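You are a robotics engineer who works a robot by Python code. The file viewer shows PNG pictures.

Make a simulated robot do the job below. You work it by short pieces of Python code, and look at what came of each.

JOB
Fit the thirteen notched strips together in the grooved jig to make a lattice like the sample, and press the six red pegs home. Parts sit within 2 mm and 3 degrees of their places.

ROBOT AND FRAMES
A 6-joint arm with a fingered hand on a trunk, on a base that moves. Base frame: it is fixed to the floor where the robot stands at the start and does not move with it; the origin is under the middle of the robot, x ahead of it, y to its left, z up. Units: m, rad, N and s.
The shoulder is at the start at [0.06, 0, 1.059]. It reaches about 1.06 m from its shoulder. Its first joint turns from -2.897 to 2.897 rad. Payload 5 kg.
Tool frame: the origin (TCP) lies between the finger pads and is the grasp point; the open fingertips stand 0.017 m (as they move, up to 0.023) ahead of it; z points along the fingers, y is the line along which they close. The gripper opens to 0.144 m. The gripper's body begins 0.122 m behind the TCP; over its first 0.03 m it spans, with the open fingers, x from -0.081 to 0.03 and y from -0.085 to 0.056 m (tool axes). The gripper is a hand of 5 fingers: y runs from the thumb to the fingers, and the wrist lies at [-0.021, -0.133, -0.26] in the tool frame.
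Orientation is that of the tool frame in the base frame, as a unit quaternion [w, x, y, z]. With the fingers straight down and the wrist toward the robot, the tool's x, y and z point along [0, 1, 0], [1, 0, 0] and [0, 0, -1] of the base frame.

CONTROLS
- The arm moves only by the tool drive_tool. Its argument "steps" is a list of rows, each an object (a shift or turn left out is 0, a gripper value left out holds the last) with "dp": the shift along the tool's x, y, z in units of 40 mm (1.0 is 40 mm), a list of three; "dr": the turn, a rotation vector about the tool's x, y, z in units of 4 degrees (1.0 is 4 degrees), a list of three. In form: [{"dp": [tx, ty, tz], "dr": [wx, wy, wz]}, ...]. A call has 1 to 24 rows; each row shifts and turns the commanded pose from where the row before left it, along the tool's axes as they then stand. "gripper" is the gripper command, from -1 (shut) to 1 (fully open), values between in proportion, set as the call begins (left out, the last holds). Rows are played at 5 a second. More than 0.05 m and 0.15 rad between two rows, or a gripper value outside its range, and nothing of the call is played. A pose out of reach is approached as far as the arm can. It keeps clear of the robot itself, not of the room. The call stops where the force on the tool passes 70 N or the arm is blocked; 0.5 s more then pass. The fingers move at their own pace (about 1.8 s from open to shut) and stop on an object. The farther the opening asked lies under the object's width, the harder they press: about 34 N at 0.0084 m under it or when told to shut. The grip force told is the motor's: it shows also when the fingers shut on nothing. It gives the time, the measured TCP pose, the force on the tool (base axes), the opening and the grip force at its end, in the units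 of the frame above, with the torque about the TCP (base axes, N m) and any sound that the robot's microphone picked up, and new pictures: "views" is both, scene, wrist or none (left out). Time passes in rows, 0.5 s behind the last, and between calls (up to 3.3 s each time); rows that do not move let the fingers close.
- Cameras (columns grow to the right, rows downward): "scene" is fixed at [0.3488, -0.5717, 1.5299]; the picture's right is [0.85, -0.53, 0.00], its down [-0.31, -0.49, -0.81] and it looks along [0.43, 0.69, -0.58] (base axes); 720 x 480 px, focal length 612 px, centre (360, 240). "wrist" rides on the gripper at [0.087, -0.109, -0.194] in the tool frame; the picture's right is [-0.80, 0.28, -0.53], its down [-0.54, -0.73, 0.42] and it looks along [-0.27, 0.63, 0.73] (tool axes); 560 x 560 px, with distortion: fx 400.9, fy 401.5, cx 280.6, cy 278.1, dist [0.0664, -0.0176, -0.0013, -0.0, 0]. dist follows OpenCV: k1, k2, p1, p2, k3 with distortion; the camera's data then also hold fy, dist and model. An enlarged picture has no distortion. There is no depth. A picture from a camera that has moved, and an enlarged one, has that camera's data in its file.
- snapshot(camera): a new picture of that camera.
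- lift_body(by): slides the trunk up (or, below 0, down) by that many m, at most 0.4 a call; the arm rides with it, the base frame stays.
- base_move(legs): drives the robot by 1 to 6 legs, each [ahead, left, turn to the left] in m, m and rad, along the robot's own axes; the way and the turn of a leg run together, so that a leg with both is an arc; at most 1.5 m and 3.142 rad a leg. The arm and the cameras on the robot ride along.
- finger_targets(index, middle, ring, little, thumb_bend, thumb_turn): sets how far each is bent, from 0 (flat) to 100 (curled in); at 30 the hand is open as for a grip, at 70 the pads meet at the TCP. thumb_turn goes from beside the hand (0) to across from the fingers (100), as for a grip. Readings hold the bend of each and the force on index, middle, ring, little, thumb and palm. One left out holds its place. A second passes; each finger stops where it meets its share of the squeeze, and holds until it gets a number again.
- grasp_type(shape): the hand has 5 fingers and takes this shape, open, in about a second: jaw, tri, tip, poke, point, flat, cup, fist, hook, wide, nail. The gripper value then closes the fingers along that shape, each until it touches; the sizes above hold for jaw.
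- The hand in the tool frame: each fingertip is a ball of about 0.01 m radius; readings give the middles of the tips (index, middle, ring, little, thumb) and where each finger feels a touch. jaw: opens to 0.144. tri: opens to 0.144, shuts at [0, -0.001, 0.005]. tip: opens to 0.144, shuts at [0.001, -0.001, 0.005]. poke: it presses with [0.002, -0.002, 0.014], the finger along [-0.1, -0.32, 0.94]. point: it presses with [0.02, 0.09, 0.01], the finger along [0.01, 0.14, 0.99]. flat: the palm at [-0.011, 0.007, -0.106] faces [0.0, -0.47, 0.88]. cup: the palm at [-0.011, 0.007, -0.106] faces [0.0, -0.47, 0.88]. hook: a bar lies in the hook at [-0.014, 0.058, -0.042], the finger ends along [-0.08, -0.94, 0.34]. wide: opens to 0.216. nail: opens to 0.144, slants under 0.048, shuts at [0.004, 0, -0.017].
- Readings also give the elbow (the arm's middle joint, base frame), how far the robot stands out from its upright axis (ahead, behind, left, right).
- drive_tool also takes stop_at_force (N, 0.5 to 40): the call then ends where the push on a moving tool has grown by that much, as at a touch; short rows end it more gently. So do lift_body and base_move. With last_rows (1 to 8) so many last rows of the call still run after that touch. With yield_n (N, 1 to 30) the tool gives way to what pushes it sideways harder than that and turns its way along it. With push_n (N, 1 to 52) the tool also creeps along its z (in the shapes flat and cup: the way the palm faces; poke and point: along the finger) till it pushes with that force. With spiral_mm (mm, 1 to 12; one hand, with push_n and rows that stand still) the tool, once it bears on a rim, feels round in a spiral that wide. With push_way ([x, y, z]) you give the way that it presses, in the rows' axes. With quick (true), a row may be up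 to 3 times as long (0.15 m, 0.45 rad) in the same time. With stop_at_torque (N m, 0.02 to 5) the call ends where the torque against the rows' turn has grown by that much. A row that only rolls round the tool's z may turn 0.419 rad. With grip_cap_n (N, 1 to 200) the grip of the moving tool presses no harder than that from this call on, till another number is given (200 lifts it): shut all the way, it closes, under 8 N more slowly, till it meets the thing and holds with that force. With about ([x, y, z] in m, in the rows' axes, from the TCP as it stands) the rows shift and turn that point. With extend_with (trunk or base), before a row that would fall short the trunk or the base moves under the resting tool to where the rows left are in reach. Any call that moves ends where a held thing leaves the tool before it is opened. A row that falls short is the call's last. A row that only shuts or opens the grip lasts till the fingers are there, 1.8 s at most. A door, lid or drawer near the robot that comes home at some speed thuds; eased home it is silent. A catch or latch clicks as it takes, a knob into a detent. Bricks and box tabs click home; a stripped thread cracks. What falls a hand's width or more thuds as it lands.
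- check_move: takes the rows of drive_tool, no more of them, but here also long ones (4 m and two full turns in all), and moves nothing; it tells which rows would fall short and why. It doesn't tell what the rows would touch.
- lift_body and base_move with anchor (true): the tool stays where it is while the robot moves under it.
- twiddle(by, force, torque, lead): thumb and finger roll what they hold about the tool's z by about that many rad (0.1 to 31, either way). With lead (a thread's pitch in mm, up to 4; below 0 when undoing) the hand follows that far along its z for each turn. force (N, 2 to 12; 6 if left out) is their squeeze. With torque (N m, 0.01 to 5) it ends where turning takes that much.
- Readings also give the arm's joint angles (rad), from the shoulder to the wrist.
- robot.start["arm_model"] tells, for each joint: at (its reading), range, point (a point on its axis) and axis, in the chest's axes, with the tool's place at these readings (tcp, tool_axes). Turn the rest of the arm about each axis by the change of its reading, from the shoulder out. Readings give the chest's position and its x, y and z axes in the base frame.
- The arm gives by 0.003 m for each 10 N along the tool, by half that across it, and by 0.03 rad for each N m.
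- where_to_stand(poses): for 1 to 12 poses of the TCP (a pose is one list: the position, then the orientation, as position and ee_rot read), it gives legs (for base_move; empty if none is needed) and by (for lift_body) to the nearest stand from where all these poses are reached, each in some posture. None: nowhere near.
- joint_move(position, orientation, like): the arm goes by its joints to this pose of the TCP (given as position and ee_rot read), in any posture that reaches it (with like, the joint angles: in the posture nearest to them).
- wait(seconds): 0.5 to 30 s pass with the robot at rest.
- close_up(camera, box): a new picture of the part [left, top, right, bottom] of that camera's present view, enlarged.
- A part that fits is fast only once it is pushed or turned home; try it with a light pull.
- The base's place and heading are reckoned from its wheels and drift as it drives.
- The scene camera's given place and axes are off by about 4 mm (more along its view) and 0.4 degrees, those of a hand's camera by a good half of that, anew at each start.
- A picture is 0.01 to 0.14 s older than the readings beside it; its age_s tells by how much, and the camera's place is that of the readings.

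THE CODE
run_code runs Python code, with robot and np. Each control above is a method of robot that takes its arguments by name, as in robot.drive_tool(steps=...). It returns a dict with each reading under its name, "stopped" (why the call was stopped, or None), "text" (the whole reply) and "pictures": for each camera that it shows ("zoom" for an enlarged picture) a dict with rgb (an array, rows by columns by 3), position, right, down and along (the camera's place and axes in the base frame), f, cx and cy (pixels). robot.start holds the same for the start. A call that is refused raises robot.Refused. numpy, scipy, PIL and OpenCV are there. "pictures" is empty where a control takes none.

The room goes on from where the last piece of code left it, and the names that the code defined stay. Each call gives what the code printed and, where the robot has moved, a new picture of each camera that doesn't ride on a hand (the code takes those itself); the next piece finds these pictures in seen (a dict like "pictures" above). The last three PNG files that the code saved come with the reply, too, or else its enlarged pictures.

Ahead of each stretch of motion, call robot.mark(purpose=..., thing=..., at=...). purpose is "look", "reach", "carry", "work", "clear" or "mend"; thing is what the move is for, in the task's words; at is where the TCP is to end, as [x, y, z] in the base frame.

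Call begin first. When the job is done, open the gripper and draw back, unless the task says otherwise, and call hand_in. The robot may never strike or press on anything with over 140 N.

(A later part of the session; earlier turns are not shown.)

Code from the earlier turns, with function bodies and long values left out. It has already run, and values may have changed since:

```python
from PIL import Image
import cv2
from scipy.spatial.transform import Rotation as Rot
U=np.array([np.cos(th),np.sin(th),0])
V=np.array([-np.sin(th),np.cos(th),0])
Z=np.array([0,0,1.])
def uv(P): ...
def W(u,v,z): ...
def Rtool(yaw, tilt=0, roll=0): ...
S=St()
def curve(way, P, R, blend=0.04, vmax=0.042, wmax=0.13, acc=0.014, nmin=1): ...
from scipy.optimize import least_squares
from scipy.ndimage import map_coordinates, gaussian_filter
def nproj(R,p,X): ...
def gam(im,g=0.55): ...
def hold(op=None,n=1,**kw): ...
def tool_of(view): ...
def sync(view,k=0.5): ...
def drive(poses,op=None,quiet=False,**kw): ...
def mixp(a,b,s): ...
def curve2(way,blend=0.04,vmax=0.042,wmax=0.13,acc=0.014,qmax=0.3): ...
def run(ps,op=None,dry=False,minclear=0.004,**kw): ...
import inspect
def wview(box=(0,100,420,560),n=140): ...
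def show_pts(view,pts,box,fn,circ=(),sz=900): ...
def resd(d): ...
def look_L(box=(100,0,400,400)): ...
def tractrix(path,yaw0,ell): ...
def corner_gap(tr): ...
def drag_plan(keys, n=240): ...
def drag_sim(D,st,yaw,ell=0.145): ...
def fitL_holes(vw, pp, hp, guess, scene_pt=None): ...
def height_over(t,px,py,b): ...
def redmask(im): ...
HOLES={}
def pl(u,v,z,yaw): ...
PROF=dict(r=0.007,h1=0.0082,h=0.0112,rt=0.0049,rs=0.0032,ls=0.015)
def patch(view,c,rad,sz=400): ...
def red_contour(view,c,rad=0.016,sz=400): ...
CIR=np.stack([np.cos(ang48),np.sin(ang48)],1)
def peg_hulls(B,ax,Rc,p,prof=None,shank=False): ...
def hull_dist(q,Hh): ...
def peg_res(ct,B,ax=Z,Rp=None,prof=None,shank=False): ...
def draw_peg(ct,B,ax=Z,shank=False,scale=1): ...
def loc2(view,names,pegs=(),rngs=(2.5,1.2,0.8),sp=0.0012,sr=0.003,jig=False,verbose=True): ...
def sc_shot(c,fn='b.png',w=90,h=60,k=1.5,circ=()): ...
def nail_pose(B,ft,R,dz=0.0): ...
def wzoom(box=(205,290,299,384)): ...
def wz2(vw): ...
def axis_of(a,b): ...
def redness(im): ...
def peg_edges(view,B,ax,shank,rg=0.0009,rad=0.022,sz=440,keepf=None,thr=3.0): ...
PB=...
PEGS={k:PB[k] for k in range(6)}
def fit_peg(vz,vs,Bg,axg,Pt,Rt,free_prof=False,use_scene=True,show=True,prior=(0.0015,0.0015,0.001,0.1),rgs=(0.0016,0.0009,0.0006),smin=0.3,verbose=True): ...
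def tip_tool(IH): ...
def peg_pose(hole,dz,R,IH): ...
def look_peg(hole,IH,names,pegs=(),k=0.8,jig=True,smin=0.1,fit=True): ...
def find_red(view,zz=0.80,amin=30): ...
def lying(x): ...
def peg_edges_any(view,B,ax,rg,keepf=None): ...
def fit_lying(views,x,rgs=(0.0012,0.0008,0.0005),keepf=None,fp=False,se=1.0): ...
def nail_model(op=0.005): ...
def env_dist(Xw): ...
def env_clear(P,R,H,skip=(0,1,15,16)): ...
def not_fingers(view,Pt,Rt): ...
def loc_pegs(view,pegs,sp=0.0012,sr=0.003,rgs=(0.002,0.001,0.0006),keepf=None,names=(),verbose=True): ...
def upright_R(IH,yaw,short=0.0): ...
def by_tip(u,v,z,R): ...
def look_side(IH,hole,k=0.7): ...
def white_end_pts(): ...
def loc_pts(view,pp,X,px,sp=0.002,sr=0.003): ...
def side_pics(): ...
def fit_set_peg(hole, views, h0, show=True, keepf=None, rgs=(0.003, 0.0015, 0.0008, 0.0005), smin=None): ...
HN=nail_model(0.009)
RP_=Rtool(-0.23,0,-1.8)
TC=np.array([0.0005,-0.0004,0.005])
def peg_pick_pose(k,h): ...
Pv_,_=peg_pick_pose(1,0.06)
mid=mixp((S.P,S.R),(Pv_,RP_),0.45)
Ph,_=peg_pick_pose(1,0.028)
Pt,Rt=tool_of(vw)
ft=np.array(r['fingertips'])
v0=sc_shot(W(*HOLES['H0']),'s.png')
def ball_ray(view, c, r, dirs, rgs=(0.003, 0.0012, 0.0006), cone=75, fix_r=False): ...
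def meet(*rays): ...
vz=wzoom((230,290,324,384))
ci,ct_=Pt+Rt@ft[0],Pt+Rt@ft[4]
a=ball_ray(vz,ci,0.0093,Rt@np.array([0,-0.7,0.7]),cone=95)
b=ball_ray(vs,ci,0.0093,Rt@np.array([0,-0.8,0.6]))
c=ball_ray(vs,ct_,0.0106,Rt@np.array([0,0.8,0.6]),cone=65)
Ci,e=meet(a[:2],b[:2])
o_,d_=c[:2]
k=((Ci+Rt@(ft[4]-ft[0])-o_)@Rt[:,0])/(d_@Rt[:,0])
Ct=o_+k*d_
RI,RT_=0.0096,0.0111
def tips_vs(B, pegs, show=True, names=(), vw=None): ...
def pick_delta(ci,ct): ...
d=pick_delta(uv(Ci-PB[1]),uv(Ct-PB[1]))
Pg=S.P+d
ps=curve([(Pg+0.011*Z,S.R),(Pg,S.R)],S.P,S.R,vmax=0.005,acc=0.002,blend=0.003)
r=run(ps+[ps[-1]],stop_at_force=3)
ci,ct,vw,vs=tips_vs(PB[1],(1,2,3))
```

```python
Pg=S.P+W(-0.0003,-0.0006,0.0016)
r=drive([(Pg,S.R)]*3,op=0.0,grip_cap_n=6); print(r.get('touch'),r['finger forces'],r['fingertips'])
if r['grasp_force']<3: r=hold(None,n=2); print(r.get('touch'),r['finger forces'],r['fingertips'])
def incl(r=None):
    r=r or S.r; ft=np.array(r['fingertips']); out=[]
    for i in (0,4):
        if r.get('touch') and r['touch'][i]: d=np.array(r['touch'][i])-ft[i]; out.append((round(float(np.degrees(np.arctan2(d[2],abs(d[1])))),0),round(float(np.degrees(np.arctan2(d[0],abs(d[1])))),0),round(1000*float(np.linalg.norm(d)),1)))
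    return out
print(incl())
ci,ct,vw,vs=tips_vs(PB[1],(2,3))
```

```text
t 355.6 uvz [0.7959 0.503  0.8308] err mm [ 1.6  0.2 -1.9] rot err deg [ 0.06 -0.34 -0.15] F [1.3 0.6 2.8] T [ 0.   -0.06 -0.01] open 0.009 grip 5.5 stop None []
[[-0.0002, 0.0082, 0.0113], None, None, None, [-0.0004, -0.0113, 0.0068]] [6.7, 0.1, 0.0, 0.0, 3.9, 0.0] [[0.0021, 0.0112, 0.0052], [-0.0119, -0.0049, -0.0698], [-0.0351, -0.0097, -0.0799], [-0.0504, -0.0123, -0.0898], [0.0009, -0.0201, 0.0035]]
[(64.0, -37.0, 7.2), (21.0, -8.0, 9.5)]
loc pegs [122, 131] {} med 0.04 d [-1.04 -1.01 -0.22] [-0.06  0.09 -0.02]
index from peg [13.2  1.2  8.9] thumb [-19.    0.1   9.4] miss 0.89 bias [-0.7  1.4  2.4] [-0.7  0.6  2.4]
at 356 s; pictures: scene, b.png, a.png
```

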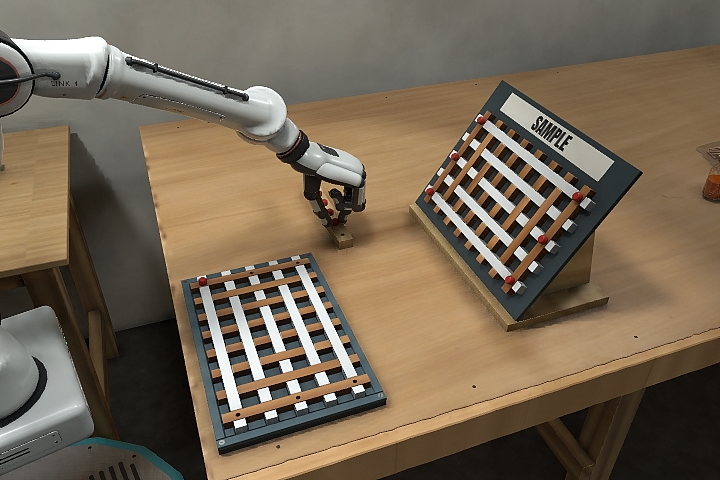

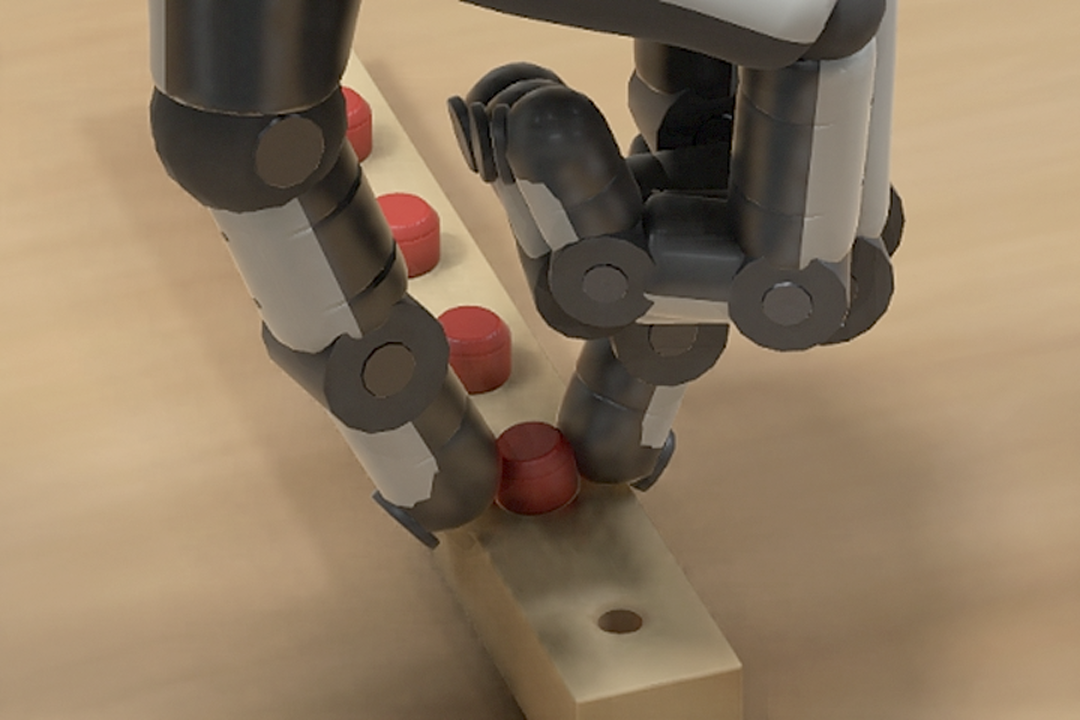

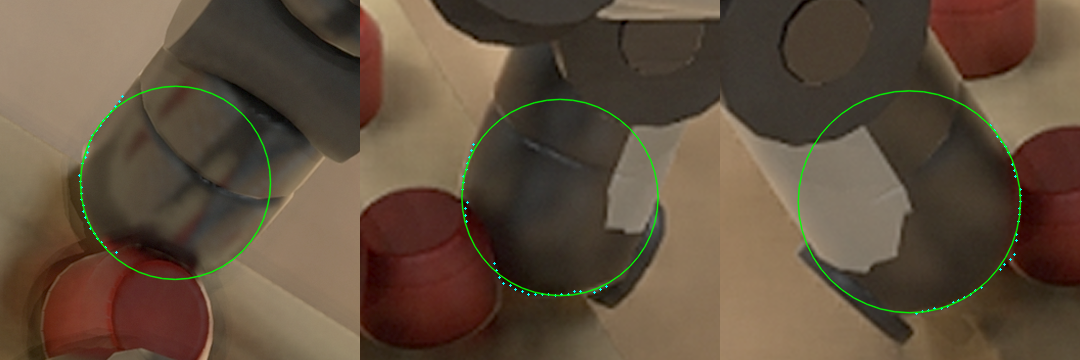

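```python
sync(vw,0.5)
ps=[(S.P+dz*Z+du*U,S.R) for dz,du in ((0.002,0.0008),(0.006,0.0015),(0.012,0.0015),(0.019,0.0015),(0.025,0.0015),(0.028,0.0015))]
robot.mark(purpose='carry',thing='the second red peg',at=[float(c) for c in W(*HOLES['H1'])+0.025*Z])
r=run(ps); print(r.get('touch'),r['finger forces'],r['fingertips'],incl())
del PEGS[1]
vw=wview((0,140,420,560)); loc_pegs(vw,(2,3)); Pt,Rt=tool_of(vw); ft=np.array(r['fingertips'])
Bg=Pt+Rt@np.array([0.001,(ft[0][1]+ft[4][1])/2+0.001,0.0158]); WB=(205,295,299,389); vz=wz2(vw); vs=sc_shot(Bg)
B,ax=fit_peg(vz,vs,Bg,Z,Pt,Rt,smin=-2,rgs=(0.003,0.0015,0.0008,0.0005),prior=(0.002,0.002,0.002,0.15))
```

```text
vision-cmd mm [ 0.62  0.5  -1.24] deg [-0.16 -0.1  -0.09]
6 rows {'q': array([-0.08,  0.3 ,  1.71, -0.53,  0.58,  0.42]), 'err': 0.0, 'q5': 0.51, 'lim': 0.81, 'step': 0.02} sample 0.1344 every row is in reach
t 357.3 uvz [0.7974 0.5033 0.8602] err mm [1.3 0.2 0.1] rot err deg [ 0.13 -0.13 -0.1 ] F [ 0.3 -0.  -0.2] T [ 0.03 -0.03  0.02] open 0.0066 grip 2.6 stop None []
[[0.0001, 0.0045, 0.0079], None, None, None, [0.0, -0.0104, 0.0067]] [3.3, 0.0, 0.1, 0.2, 3.3, 0.0] [[0.0021, 0.0112, 0.0052], [-0.0127, -0.0052, -0.0764], [-0.0354, -0.0075, -0.0887], [-0.0522, -0.0101, -0.0944], [0.0006, -0.02, 0.0054]] [(22.0, -17.0, 7.5), (8.0, -4.0, 9.7)]
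loc pegs [123, 129] {} med 0.05 d [-0.82 -0.75  0.52] [-0.06  0.05 -0.02]
peg base in tool [-0.21 -2.06 15.43] tip in tool [ 0.2  -0.1  29.29] lean uv deg [-10.3  -1.6] n 52 73 med 0.06
at 357 s; pictures: scene, b.png, a.png
```

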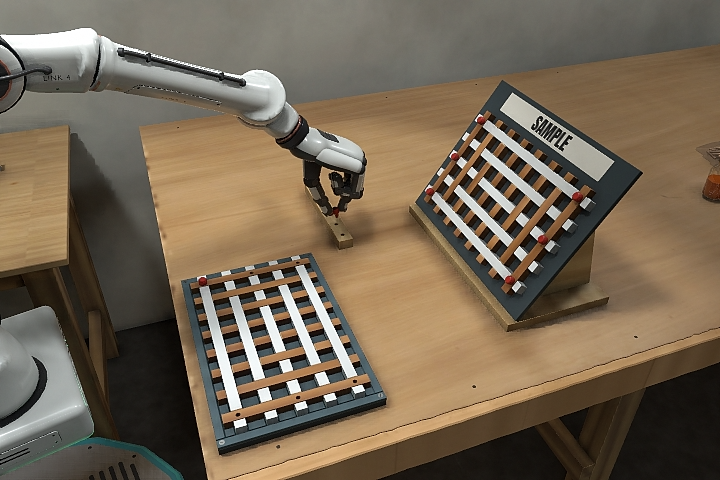

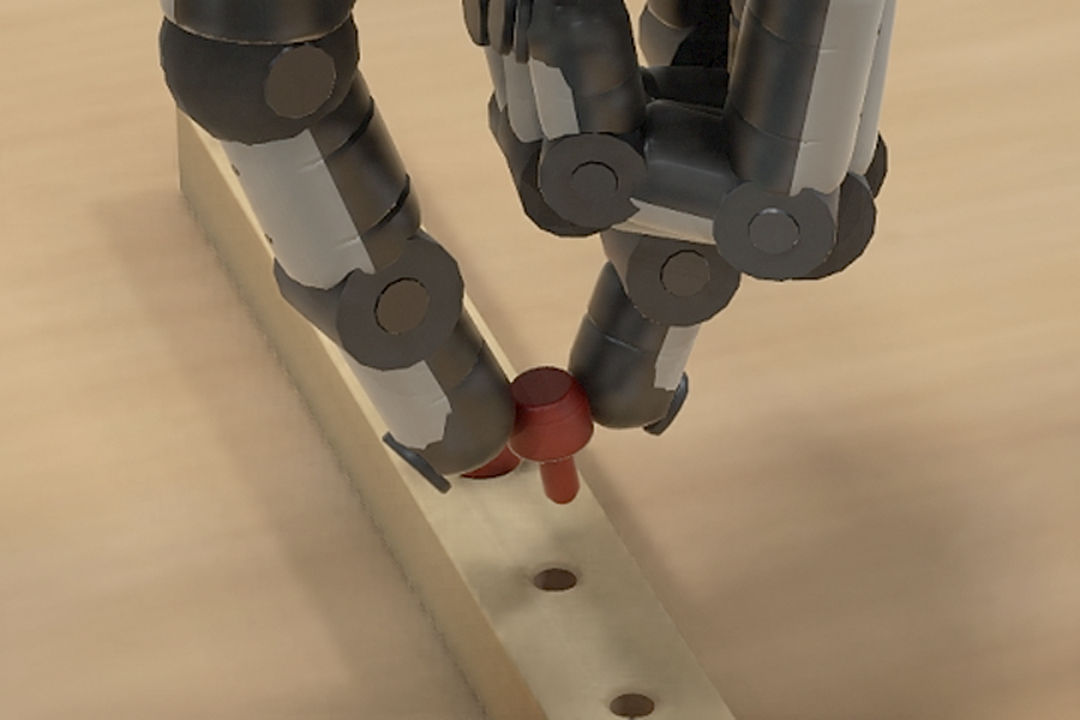

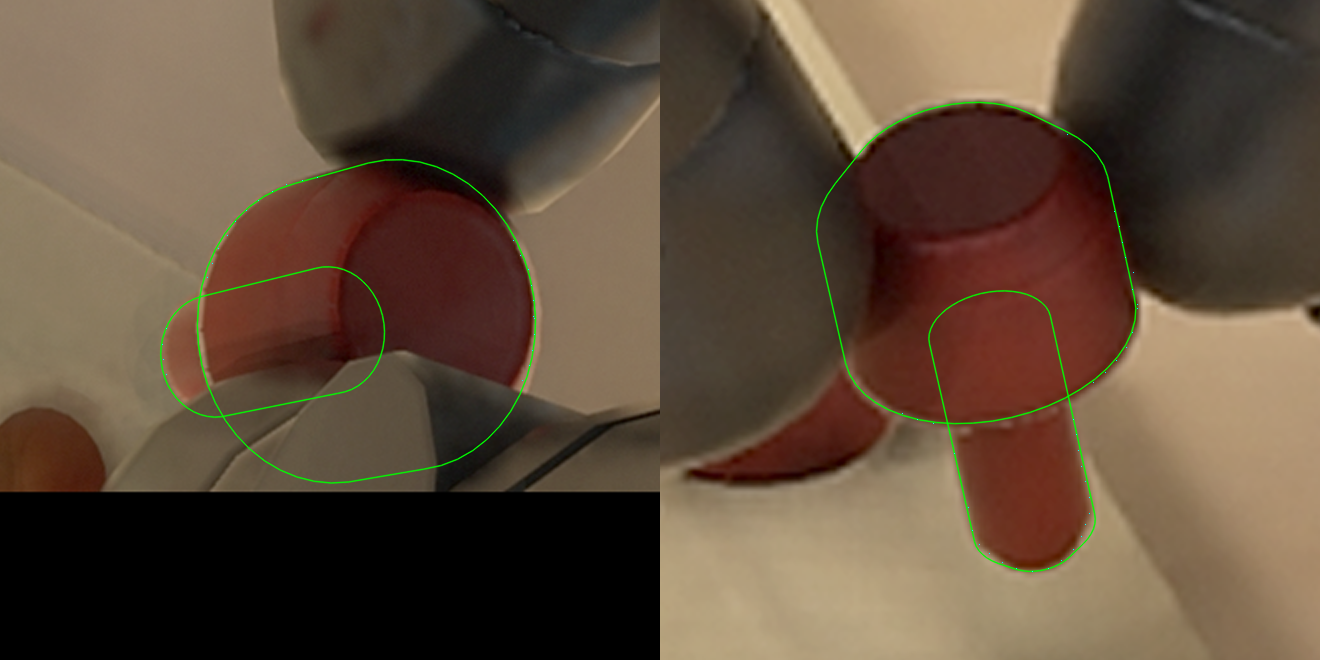

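```python
sync(vw,0.8); IH=((B-Pt)@Rt,ax@Rt)
def R_upright(IH,yaw,gain=1.0):
    R=Rtool(yaw); a=R@IH[1]; w=np.cross(a,Z); n=np.linalg.norm(w)
    return R if n<1e-6 else Rot.from_rotvec(w/n*np.arcsin(n)*gain).as_matrix()@R
def hole_scene(hole,show=False):
    # the hole's middle as the scene camera sees it now
    c=W(*HOLES[hole]); v=sc_shot(c,'s.png'); im,lo,f=patch(v,c,0.008,320); F=cv2.GaussianBlur(im.astype(np.float32),(0,0),1.5).sum(2); Rc,p=v.pose(); x=np.zeros(2)
    for rg in (0.0018,0.0008):
        ts=np.arange(-rg,rg,0.00005); N=CIR[:,:1]*U+CIR[:,1:]*V; X=c+x[0]*U+x[1]*V+N[:,None]*(0.0035+ts)[None,:,None]; q=(nproj(Rc,p,X.reshape(-1,3))[0].reshape(48,-1,2)-lo)*f-0.5
        pr=map_coordinates(F,[q[...,1],q[...,0]],order=1); dg=pr[:,6:]-pr[:,:-6]; E=x+CIR*(0.0035+ts[3:-3][dg.argmax(1)])[:,None]
        y=least_squares(lambda y:(np.linalg.norm(E-y[:2],axis=1)-y[2])/0.00015,np.r_[x,0.0035],loss='cauchy',x_scale=0.001).x; x=y[:2]
    print(hole,'shift mm',(x*1000).round(2),'r %.2f'%(1000*y[2])); HOLES[hole]=HOLES[hole]+np.r_[x,0]
for h in ('H1','H2','L0','L1','L2'): hole_scene(h)
hole='H1'; Rg=R_upright(IH,0); Ph,_=peg_pose(hole,0.0035,Rg,IH)
ps=curve2([(S.P+0.012*Z-0.035*U-0.01*V,mixp((S.P,S.R),(Ph,Rg),0.2)[1]),(Ph+0.014*Z,Rg),(Ph,Rg)],0.015,0.033,0.12,0.008,0.3)
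robot.mark(purpose='carry',thing='the second red peg',at=[float(c) for c in Ph-0.008*Z])
r=run(ps+[ps[-1]]); print(r.get('touch'),r['finger forces'],incl())
def look_peg(hole,IH,names,k=0.7,pegs=()):
    vw=wview((0,100,420,560)); loc2(vw,names,pegs=pegs,jig=True); sync(vw,k); Pt,Rt=tool_of(vw); Bg=Pt+Rt@IH[0]; vz=wz2(vw)
    vs=sc_shot(Bg,circ=[(W(*HOLES[hole]),0.0005)])
    B,ax=fit_peg(vz,vs,Bg,Rt@IH[1],Pt,Rt,smin=-2,rgs=(0.0022,0.0012,0.0008,0.0005),prior=(0.0015,0.0015,0.0015,0.08))
    off=uv(B-ax*PROF['ls'])-HOLES[hole]; print('tip off hole mm',(off*1000).round(2))
    return ((B-Pt)@Rt,ax@Rt),off,vw,vs
if r['grasp_force']>1 and not r['stopped']: IH,off,vw,vs=look_peg(hole,IH,list('HAKJFGD'))
```

```text
vision-cmd mm [-0.51  0.44  0.04] deg [ 0.05 -0.11  0.05]
H1 shift mm [0.02 0.39] r 3.53
H2 shift mm [0.18 0.14] r 3.54
L0 shift mm [-0.36  0.13] r 3.55
L1 shift mm [-0.18 -0.11] r 3.55
L2 shift mm [-0.02 -0.35] r 3.54
12 rows {'q': array([ 0.06, -0.17,  2.22, -0.34,  0.7 ,  0.06]), 'err': 0.0, 'q5': 0.58, 'lim': 0.35, 'step': 0.08} sample 0.1456 every row is in reach
t 360.8 uvz [0.6007 0.4    0.8553] err mm [3.  1.  1.7] rot err deg [ 0.1  -0.05  0.11] F [ 0.9 -0.4  0.6] T [-0.02  0.05 -0.02] open 0.0047 grip 2.8 stop None []
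[[-0.0007, 0.0041, 0.008], None, None, None, [-0.0004, -0.0109, 0.0073]] [3.5, 0.1, 0.0, 0.0, 3.4, 0.0] [(9.0, -19.0, 7.5), (12.0, -6.0, 9.3)]
loc {'H': 36, 'A': 11, 'K': 48, 'J': 36, 'F': 20, 'G': 12, 'D': 15} [] med 0.08 d [-1.92 -0.68 -0.53] [-0.12  0.05  0.16]
vision-cmd mm [ 1.76 -0.26  0.42] deg [-0.07  0.02  0.14]
peg base in tool [-0.42 -2.46 15.66] tip in tool [-0.04 -0.68 29.55] lean uv deg [0.8 0.2] n 51 8 med 0.03
tip off hole mm [ 1.15 -0.55  3.75]
at 361 s; pictures: scene, s.png, b.png, a.png
```

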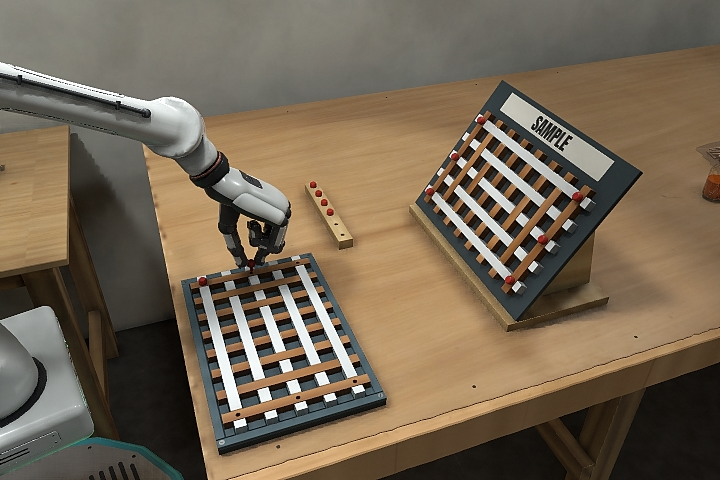

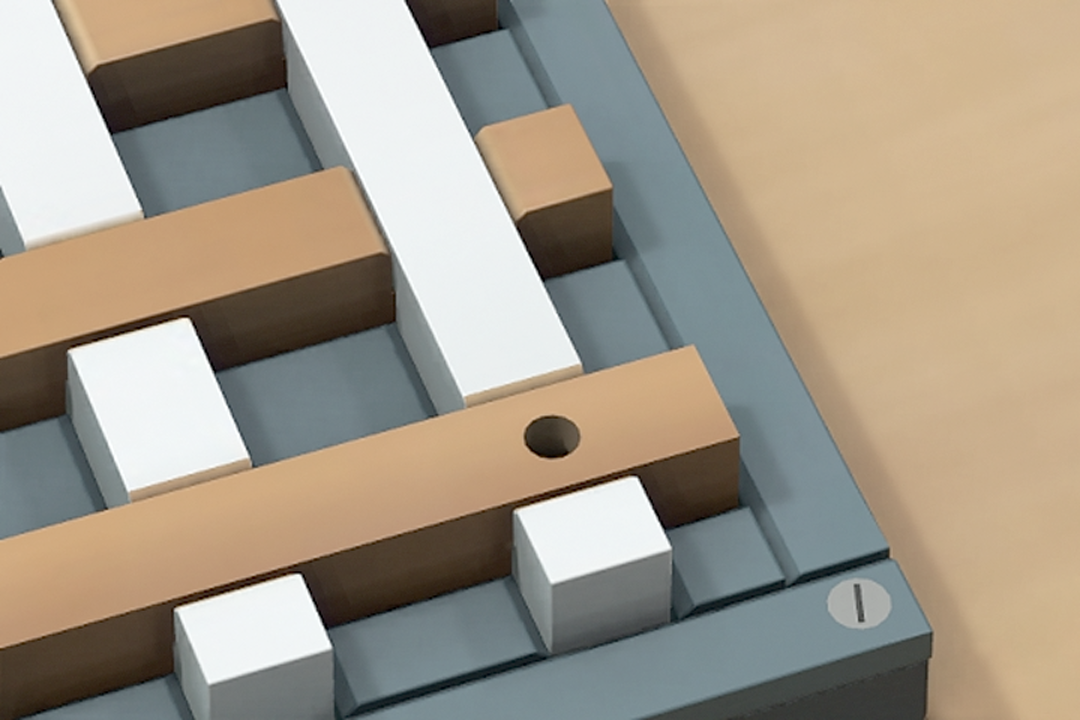

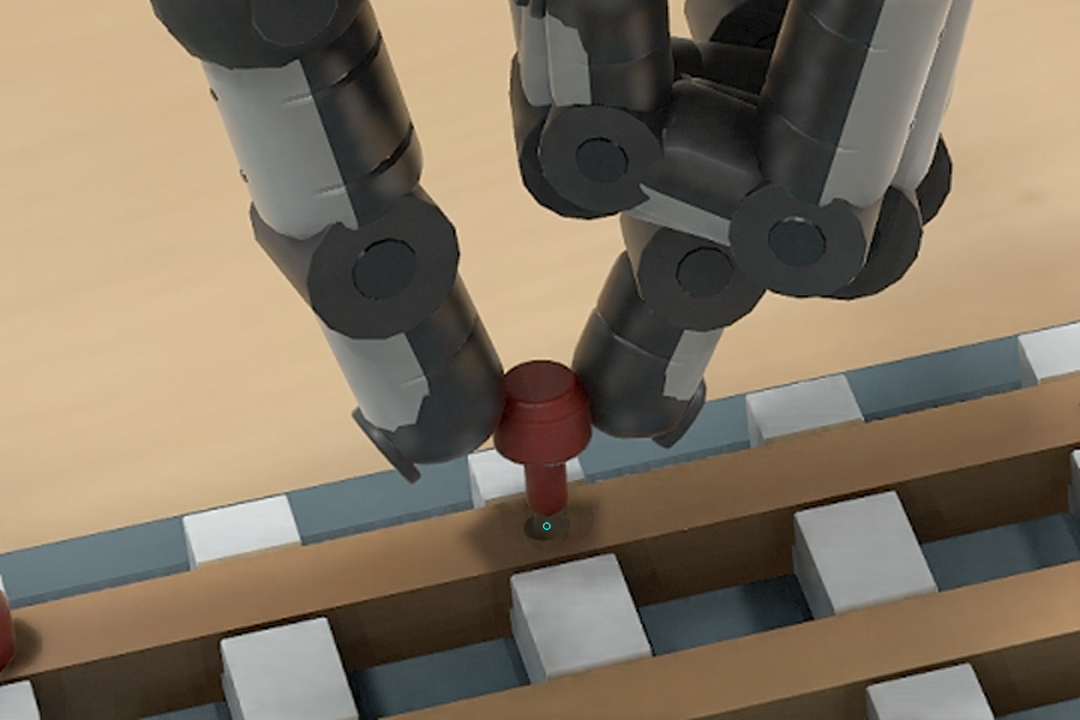

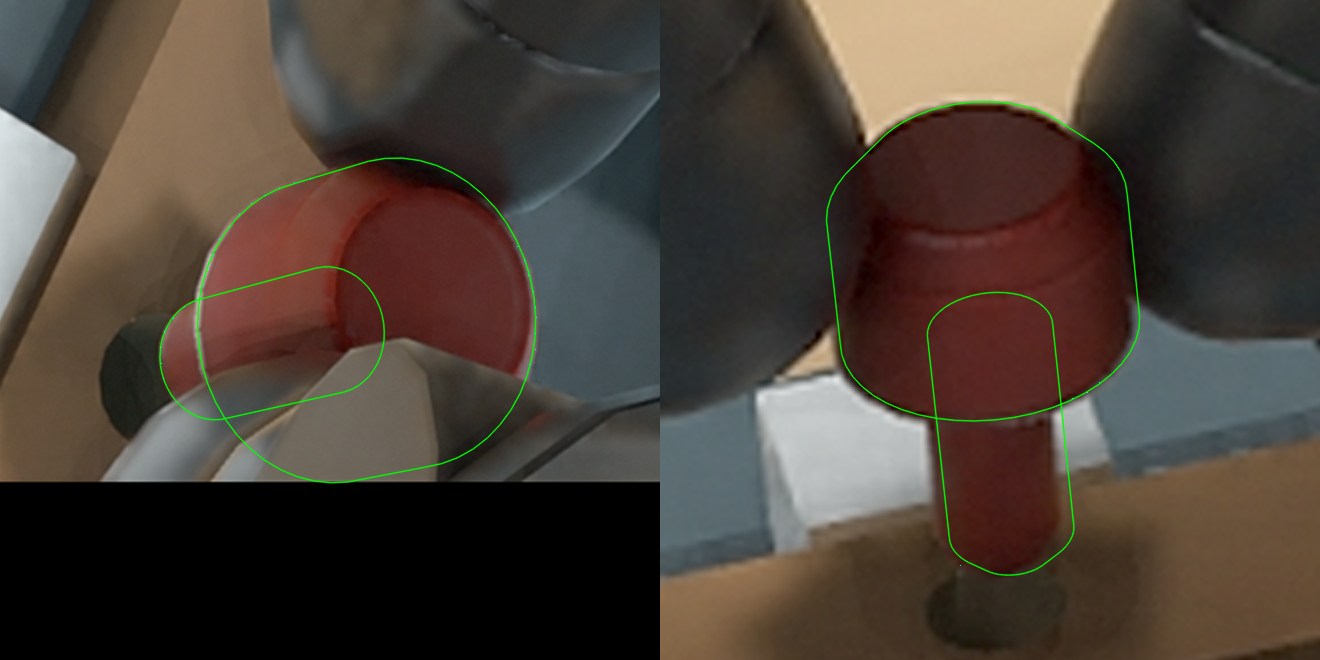

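```python
s_=inspect.getsource(peg_edges).replace("g=F[...,0]-F[...,1]-1.0*(F[...,1]-F[...,2])","g=(F[...,0]-F[...,1]-1.0*(F[...,1]-F[...,2])); g=g*float(np.clip(75/max(np.percentile(g[150:290,150:290],85),10),1,3))")
exec(s_)
Pt,Rt=tool_of(vw); vz=wz2(vw)
B,ax=fit_peg(vz,vs,Pt+Rt@IH[0],Rt@IH[1],Pt,Rt,smin=-2,rgs=(0.0015,0.0008,0.0005),prior=(0.0015,0.0015,0.0015,0.08)); off=uv(B-ax*PROF['ls'])-HOLES[hole]; print(off*1000); IH=((B-Pt)@Rt,ax@Rt)
```

```text
peg base in tool [-0.45 -2.78 15.63] tip in tool [ 0.09 -1.3  29.55] lean uv deg [ 2.  -0.4] n 52 127 med 0.09
[ 0.5366 -0.4235  3.8339]
at 361 s; pictures: a.png
```

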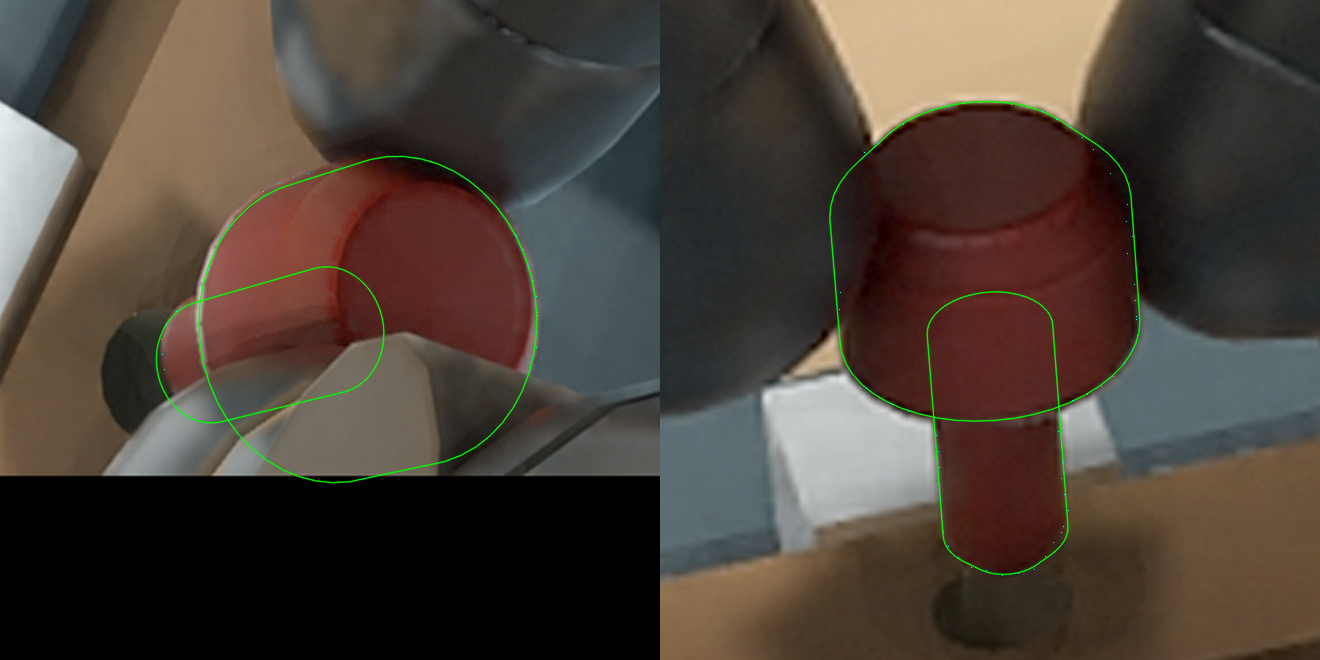

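```python
def feed(hole,off,IH,gain=0.8,depth=0.006,stop=2.5):
    Ps=S.P.copy(); d=-gain*W(off[0],off[1],0); tot=off[2]+depth; n=int(np.ceil(tot/0.0012))
    ps=[(Ps+d*min(1,k/1.5)-Z*tot*k/n,S.R) for k in range(1,n+1)]
    robot.mark(purpose='work',thing='the red peg into its hole',at=[float(c) for c in ps[-1][0]])
    r=run(ps,stop_at_force=stop); print(r.get('touch'),r['finger forces'])
    return look_peg(hole,IH,NAMES[hole],k=0.5)
NAMES=dict(H1=list('HAKJFGD'),H2=list('HAJFGK'),L0=list('LCMDKJ'),L1=list('LCMKJFD'),L2=list('LCMJFGK'))
IH,off,vw,vs=feed('H1',off,IH)
```

```text
9 rows {'q': array([ 0.06, -0.15,  2.23, -0.34,  0.67,  0.08]), 'err': 0.0, 'q5': 0.67, 'lim': 0.34, 'step': 0.01} sample 0.3182 every row is in reach
t 363.1 uvz [0.599  0.3984 0.8469] err mm [ 0.5 -0.7  0. ] rot err deg [ 0.15 -0.07  0.01] F [-0.5  1.1 -0.2] T [-0.   -0.04  0.01] open 0.0059 grip 3.4 stop stopped in row 9: the force on the tool changed by as much as was asked; the commanded pose now lies on the row's line, as far along as the tool got []
[[0.0003, 0.0026, 0.008], None, None, None, [-0.0008, -0.0123, 0.0079]] [3.5, 0.0, 0.0, 0.0, 4.0, 0.1]
loc {'H': 30, 'A': 10, 'K': 45, 'J': 36, 'F': 15, 'G': 12, 'D': 15} [] med 0.05 d [-0.54 -1.25 -0.11] [-0.11  0.05  0.06]
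vision-cmd mm [-0.66 -1.46 -0.58] deg [0.09 0.01 0.04]
peg base in tool [ 0.   -2.68 15.31] tip in tool [ 1.3   0.07 28.98] lean uv deg [-3.3 -3.7] n 39 92 med 0.06
tip off hole mm [ 0.34 -0.18 -3.5 ]
at 363 s; pictures: scene, b.png, a.png
```

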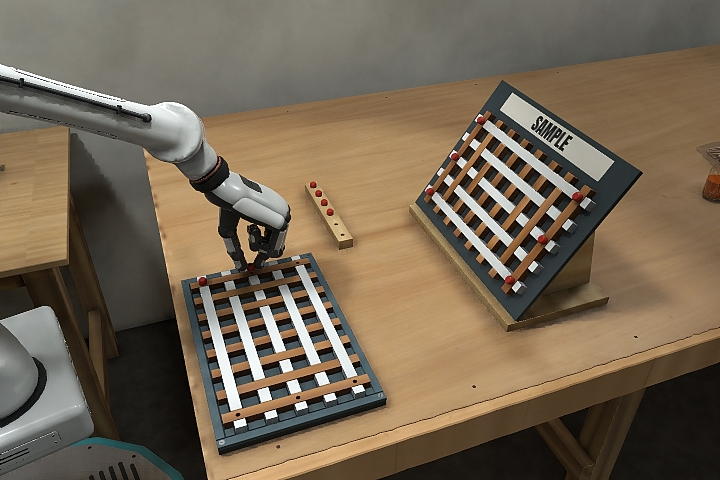

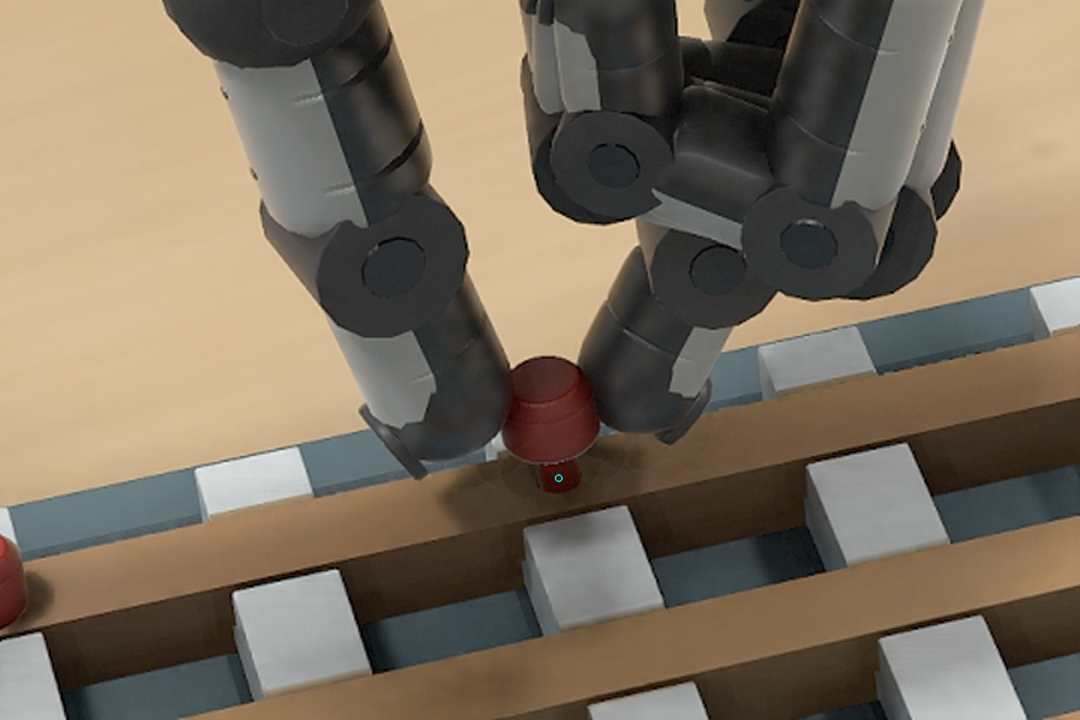

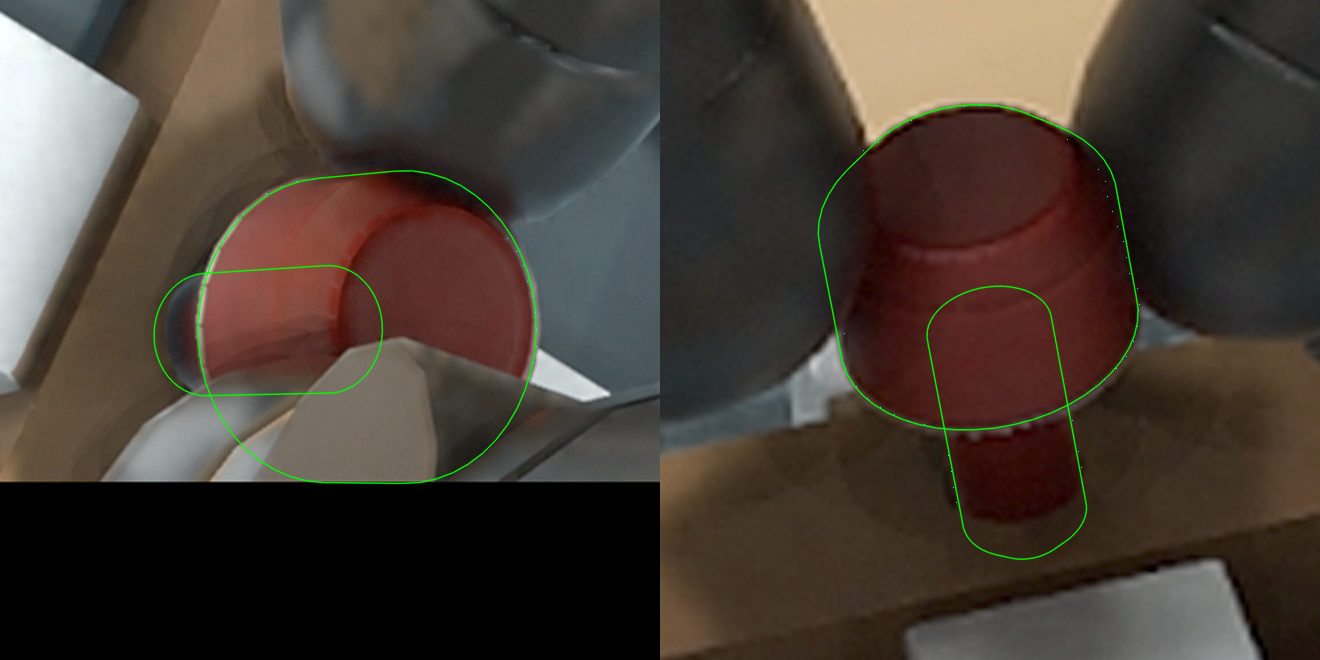

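```python
PC=np.array([0.0008,0.0,0.0062])
def release_up(hole,yaw,IH):
    Rq=Rtool(yaw,0,-0.5); Hc=W(*HOLES[hole]); top=Hc+0.0208*Z
    Pq=top+0.0165*Z-Rq@PC; m=mixp((S.P,S.R),(Pq,Rq),0.25)
    ps=[(S.P,S.R)]*2+curve([(S.P+0.012*Z,m[1]),(Pq,Rq)],S.P,S.R,blend=0.006,vmax=0.012,acc=0.006,wmax=0.06)
    robot.mark(purpose='reach',thing='the head of the red peg',at=[float(c) for c in Pq])
    r=run(ps,op=0.022); print(r.get('touch'))
    return look_head(hole)
def look_head(hole,h0=0.0102):
    vw=wview((0,100,420,560)); loc2(vw,NAMES[hole],jig=True); sync(vw,0.8); Pt,Rt=tool_of(vw); vz=wzoom((190,310,284,404)); vz.d=vw.d.copy()
    vs=sc_shot(W(*HOLES[hole])+0.025*Z,circ=[(Pt+Rt@PC,0.0005)])
    B,ax=fit_set_peg(hole,[vz,vs],h0,keepf=not_fingers(vz,Pt,Rt)); top=B+ax*PROF['h']; print('pinch over top mm',(uv(Pt+Rt@PC-top)*1000).round(1))
    return top,Pt+Rt@PC
top,pc=release_up('H1',0,IH)
```

```text
7 rows {'q': array([ 0.07, -0.29,  2.35, -0.31,  0.51,  0.14]), 'err': 0.0, 'q5': 0.51, 'lim': 0.22, 'step': 0.06} sample 0.3191 every row is in reach
t 365.7 uvz [0.5925 0.3999 0.8638] err mm [-0.9  2.4 -0.8] rot err deg [0.12 0.1  0.06] F [ 0.4 -0.2 -0.2] T [ 0.01  0.01 -0.01] open 0.0232 grip 0.1 stop None []
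None
loc {'H': 41, 'A': 17, 'K': 44, 'J': 39, 'F': 25, 'G': 13, 'D': 15} [] med 0.07 d [-0.48 -0.78 -0.38] [-0.01  0.06  0.07]
vision-cmd mm [-0.62 -0.1  -1.03] deg [0.06 0.19 0.17]
H1 head above lattice mm 10.65 lean [-3.  -6.8] shift [ 0.08 -0.3 ] [81, 122]
pinch over top mm [ 0.4  2.7 15.5]
at 366 s; pictures: scene, b.png, a.png
```

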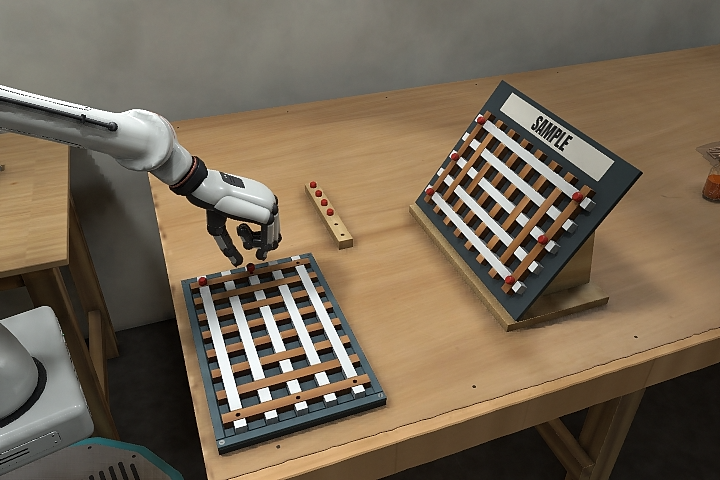

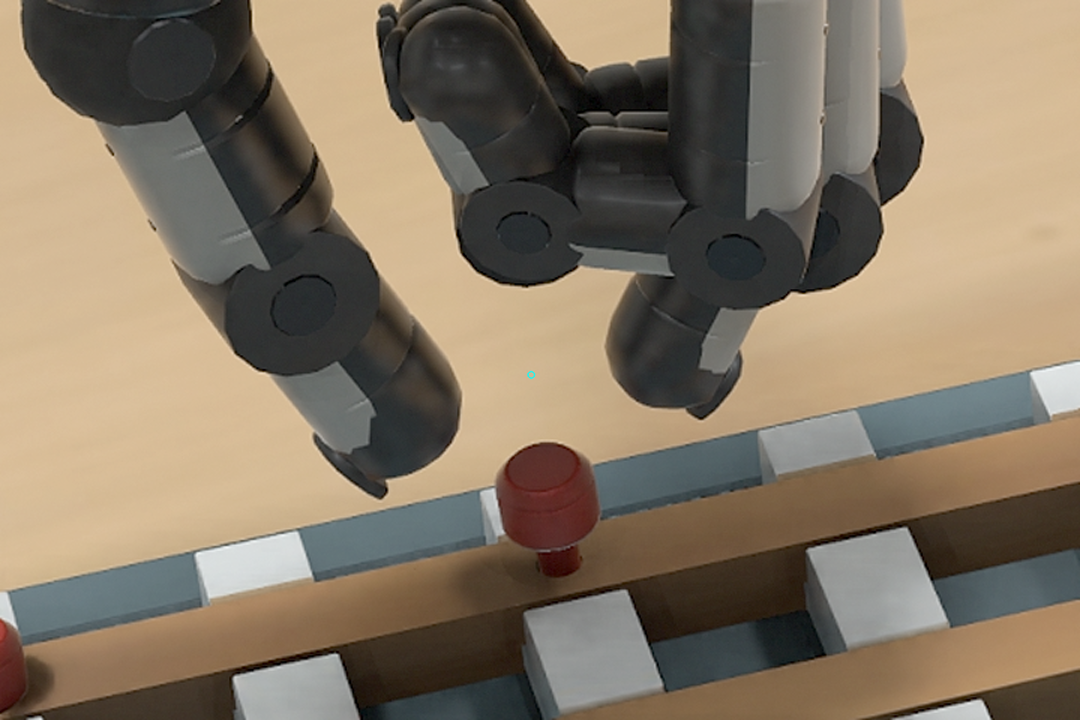

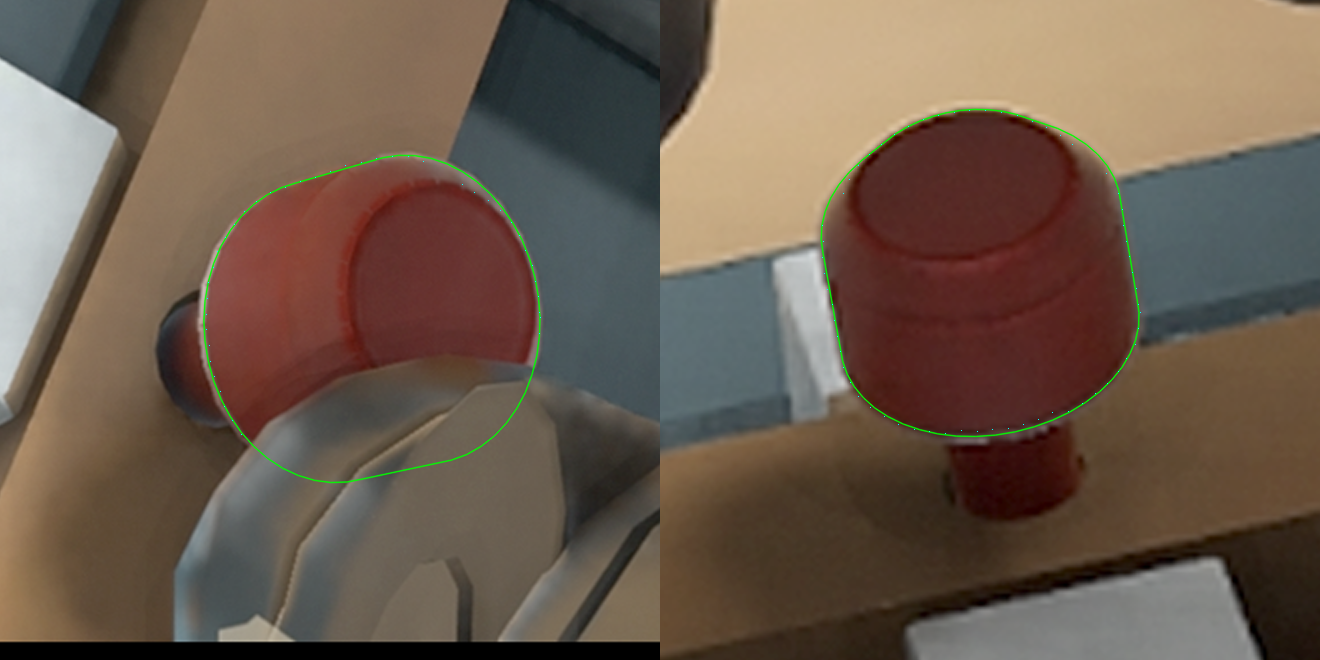

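```python
def press_home(hole,top,pc,stop=25):
    Ps=S.P.copy(); Hc=W(*HOLES[hole]); d1=top-pc; gap=-d1[2]-0.0105; d1[2]=0; d2=Hc-top; d2[2]=0
    ps=[(Ps+d1*0.6,S.R),(Ps+d1,S.R),(Ps+d1-0.001*Z,S.R)]; tot=gap+(top-Hc)[2]-0.0103+0.012; dz=0.001
    while dz<tot: dz+=0.0017; ps.append((Ps+d1+d2*np.clip((dz-gap)/0.004,0,1)-dz*Z,S.R))
    robot.mark(purpose='work',thing='the red peg, pressed home',at=[float(c) for c in Hc+0.026*Z])
    r=run(ps,op=0.0,grip_cap_n=14,stop_at_force=stop); print(r.get('touch'),r['finger forces'],r['fingertips'][0],r['fingertips'][4],'down mm',round(1000*(Ps-S.P)[2],1),'of',round(1000*dz,1))
    vs=sc_shot(Hc+0.012*Z); return fit_set_peg(hole,[vs],0.0005,rgs=(0.002,0.001,0.0005))
press_home('H1',top,pc);
```

```text
19 rows {'q': array([ 0.07, -0.25,  2.39, -0.32,  0.42,  0.19]), 'err': 0.0, 'q5': 0.42, 'lim': 0.18, 'step': 0.01} sample 0.3277 every row is in reach
t 369.8 uvz [0.5966 0.4004 0.8461] err mm [ 3.   2.9 10.5] rot err deg [ 0.1  -0.37  0.01] F [-2.5  0.1 18.9] T [0.04 0.08 0.04] open 0.0001 grip 13.7 stop None ['heard: snap']
None [0.0, 0.1, 0.0, 0.0, 0.1, 0.1] [0.0017, 0.0062, 0.0059] [-0.0007, -0.0093, 0.0047] down mm 28.2 of 28.2
H1 head above lattice mm 0.10 lean [0.9 0.4] shift [ 0.37 -0.06] [68]
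at 370 s; pictures: scene, b.png, a.png
```

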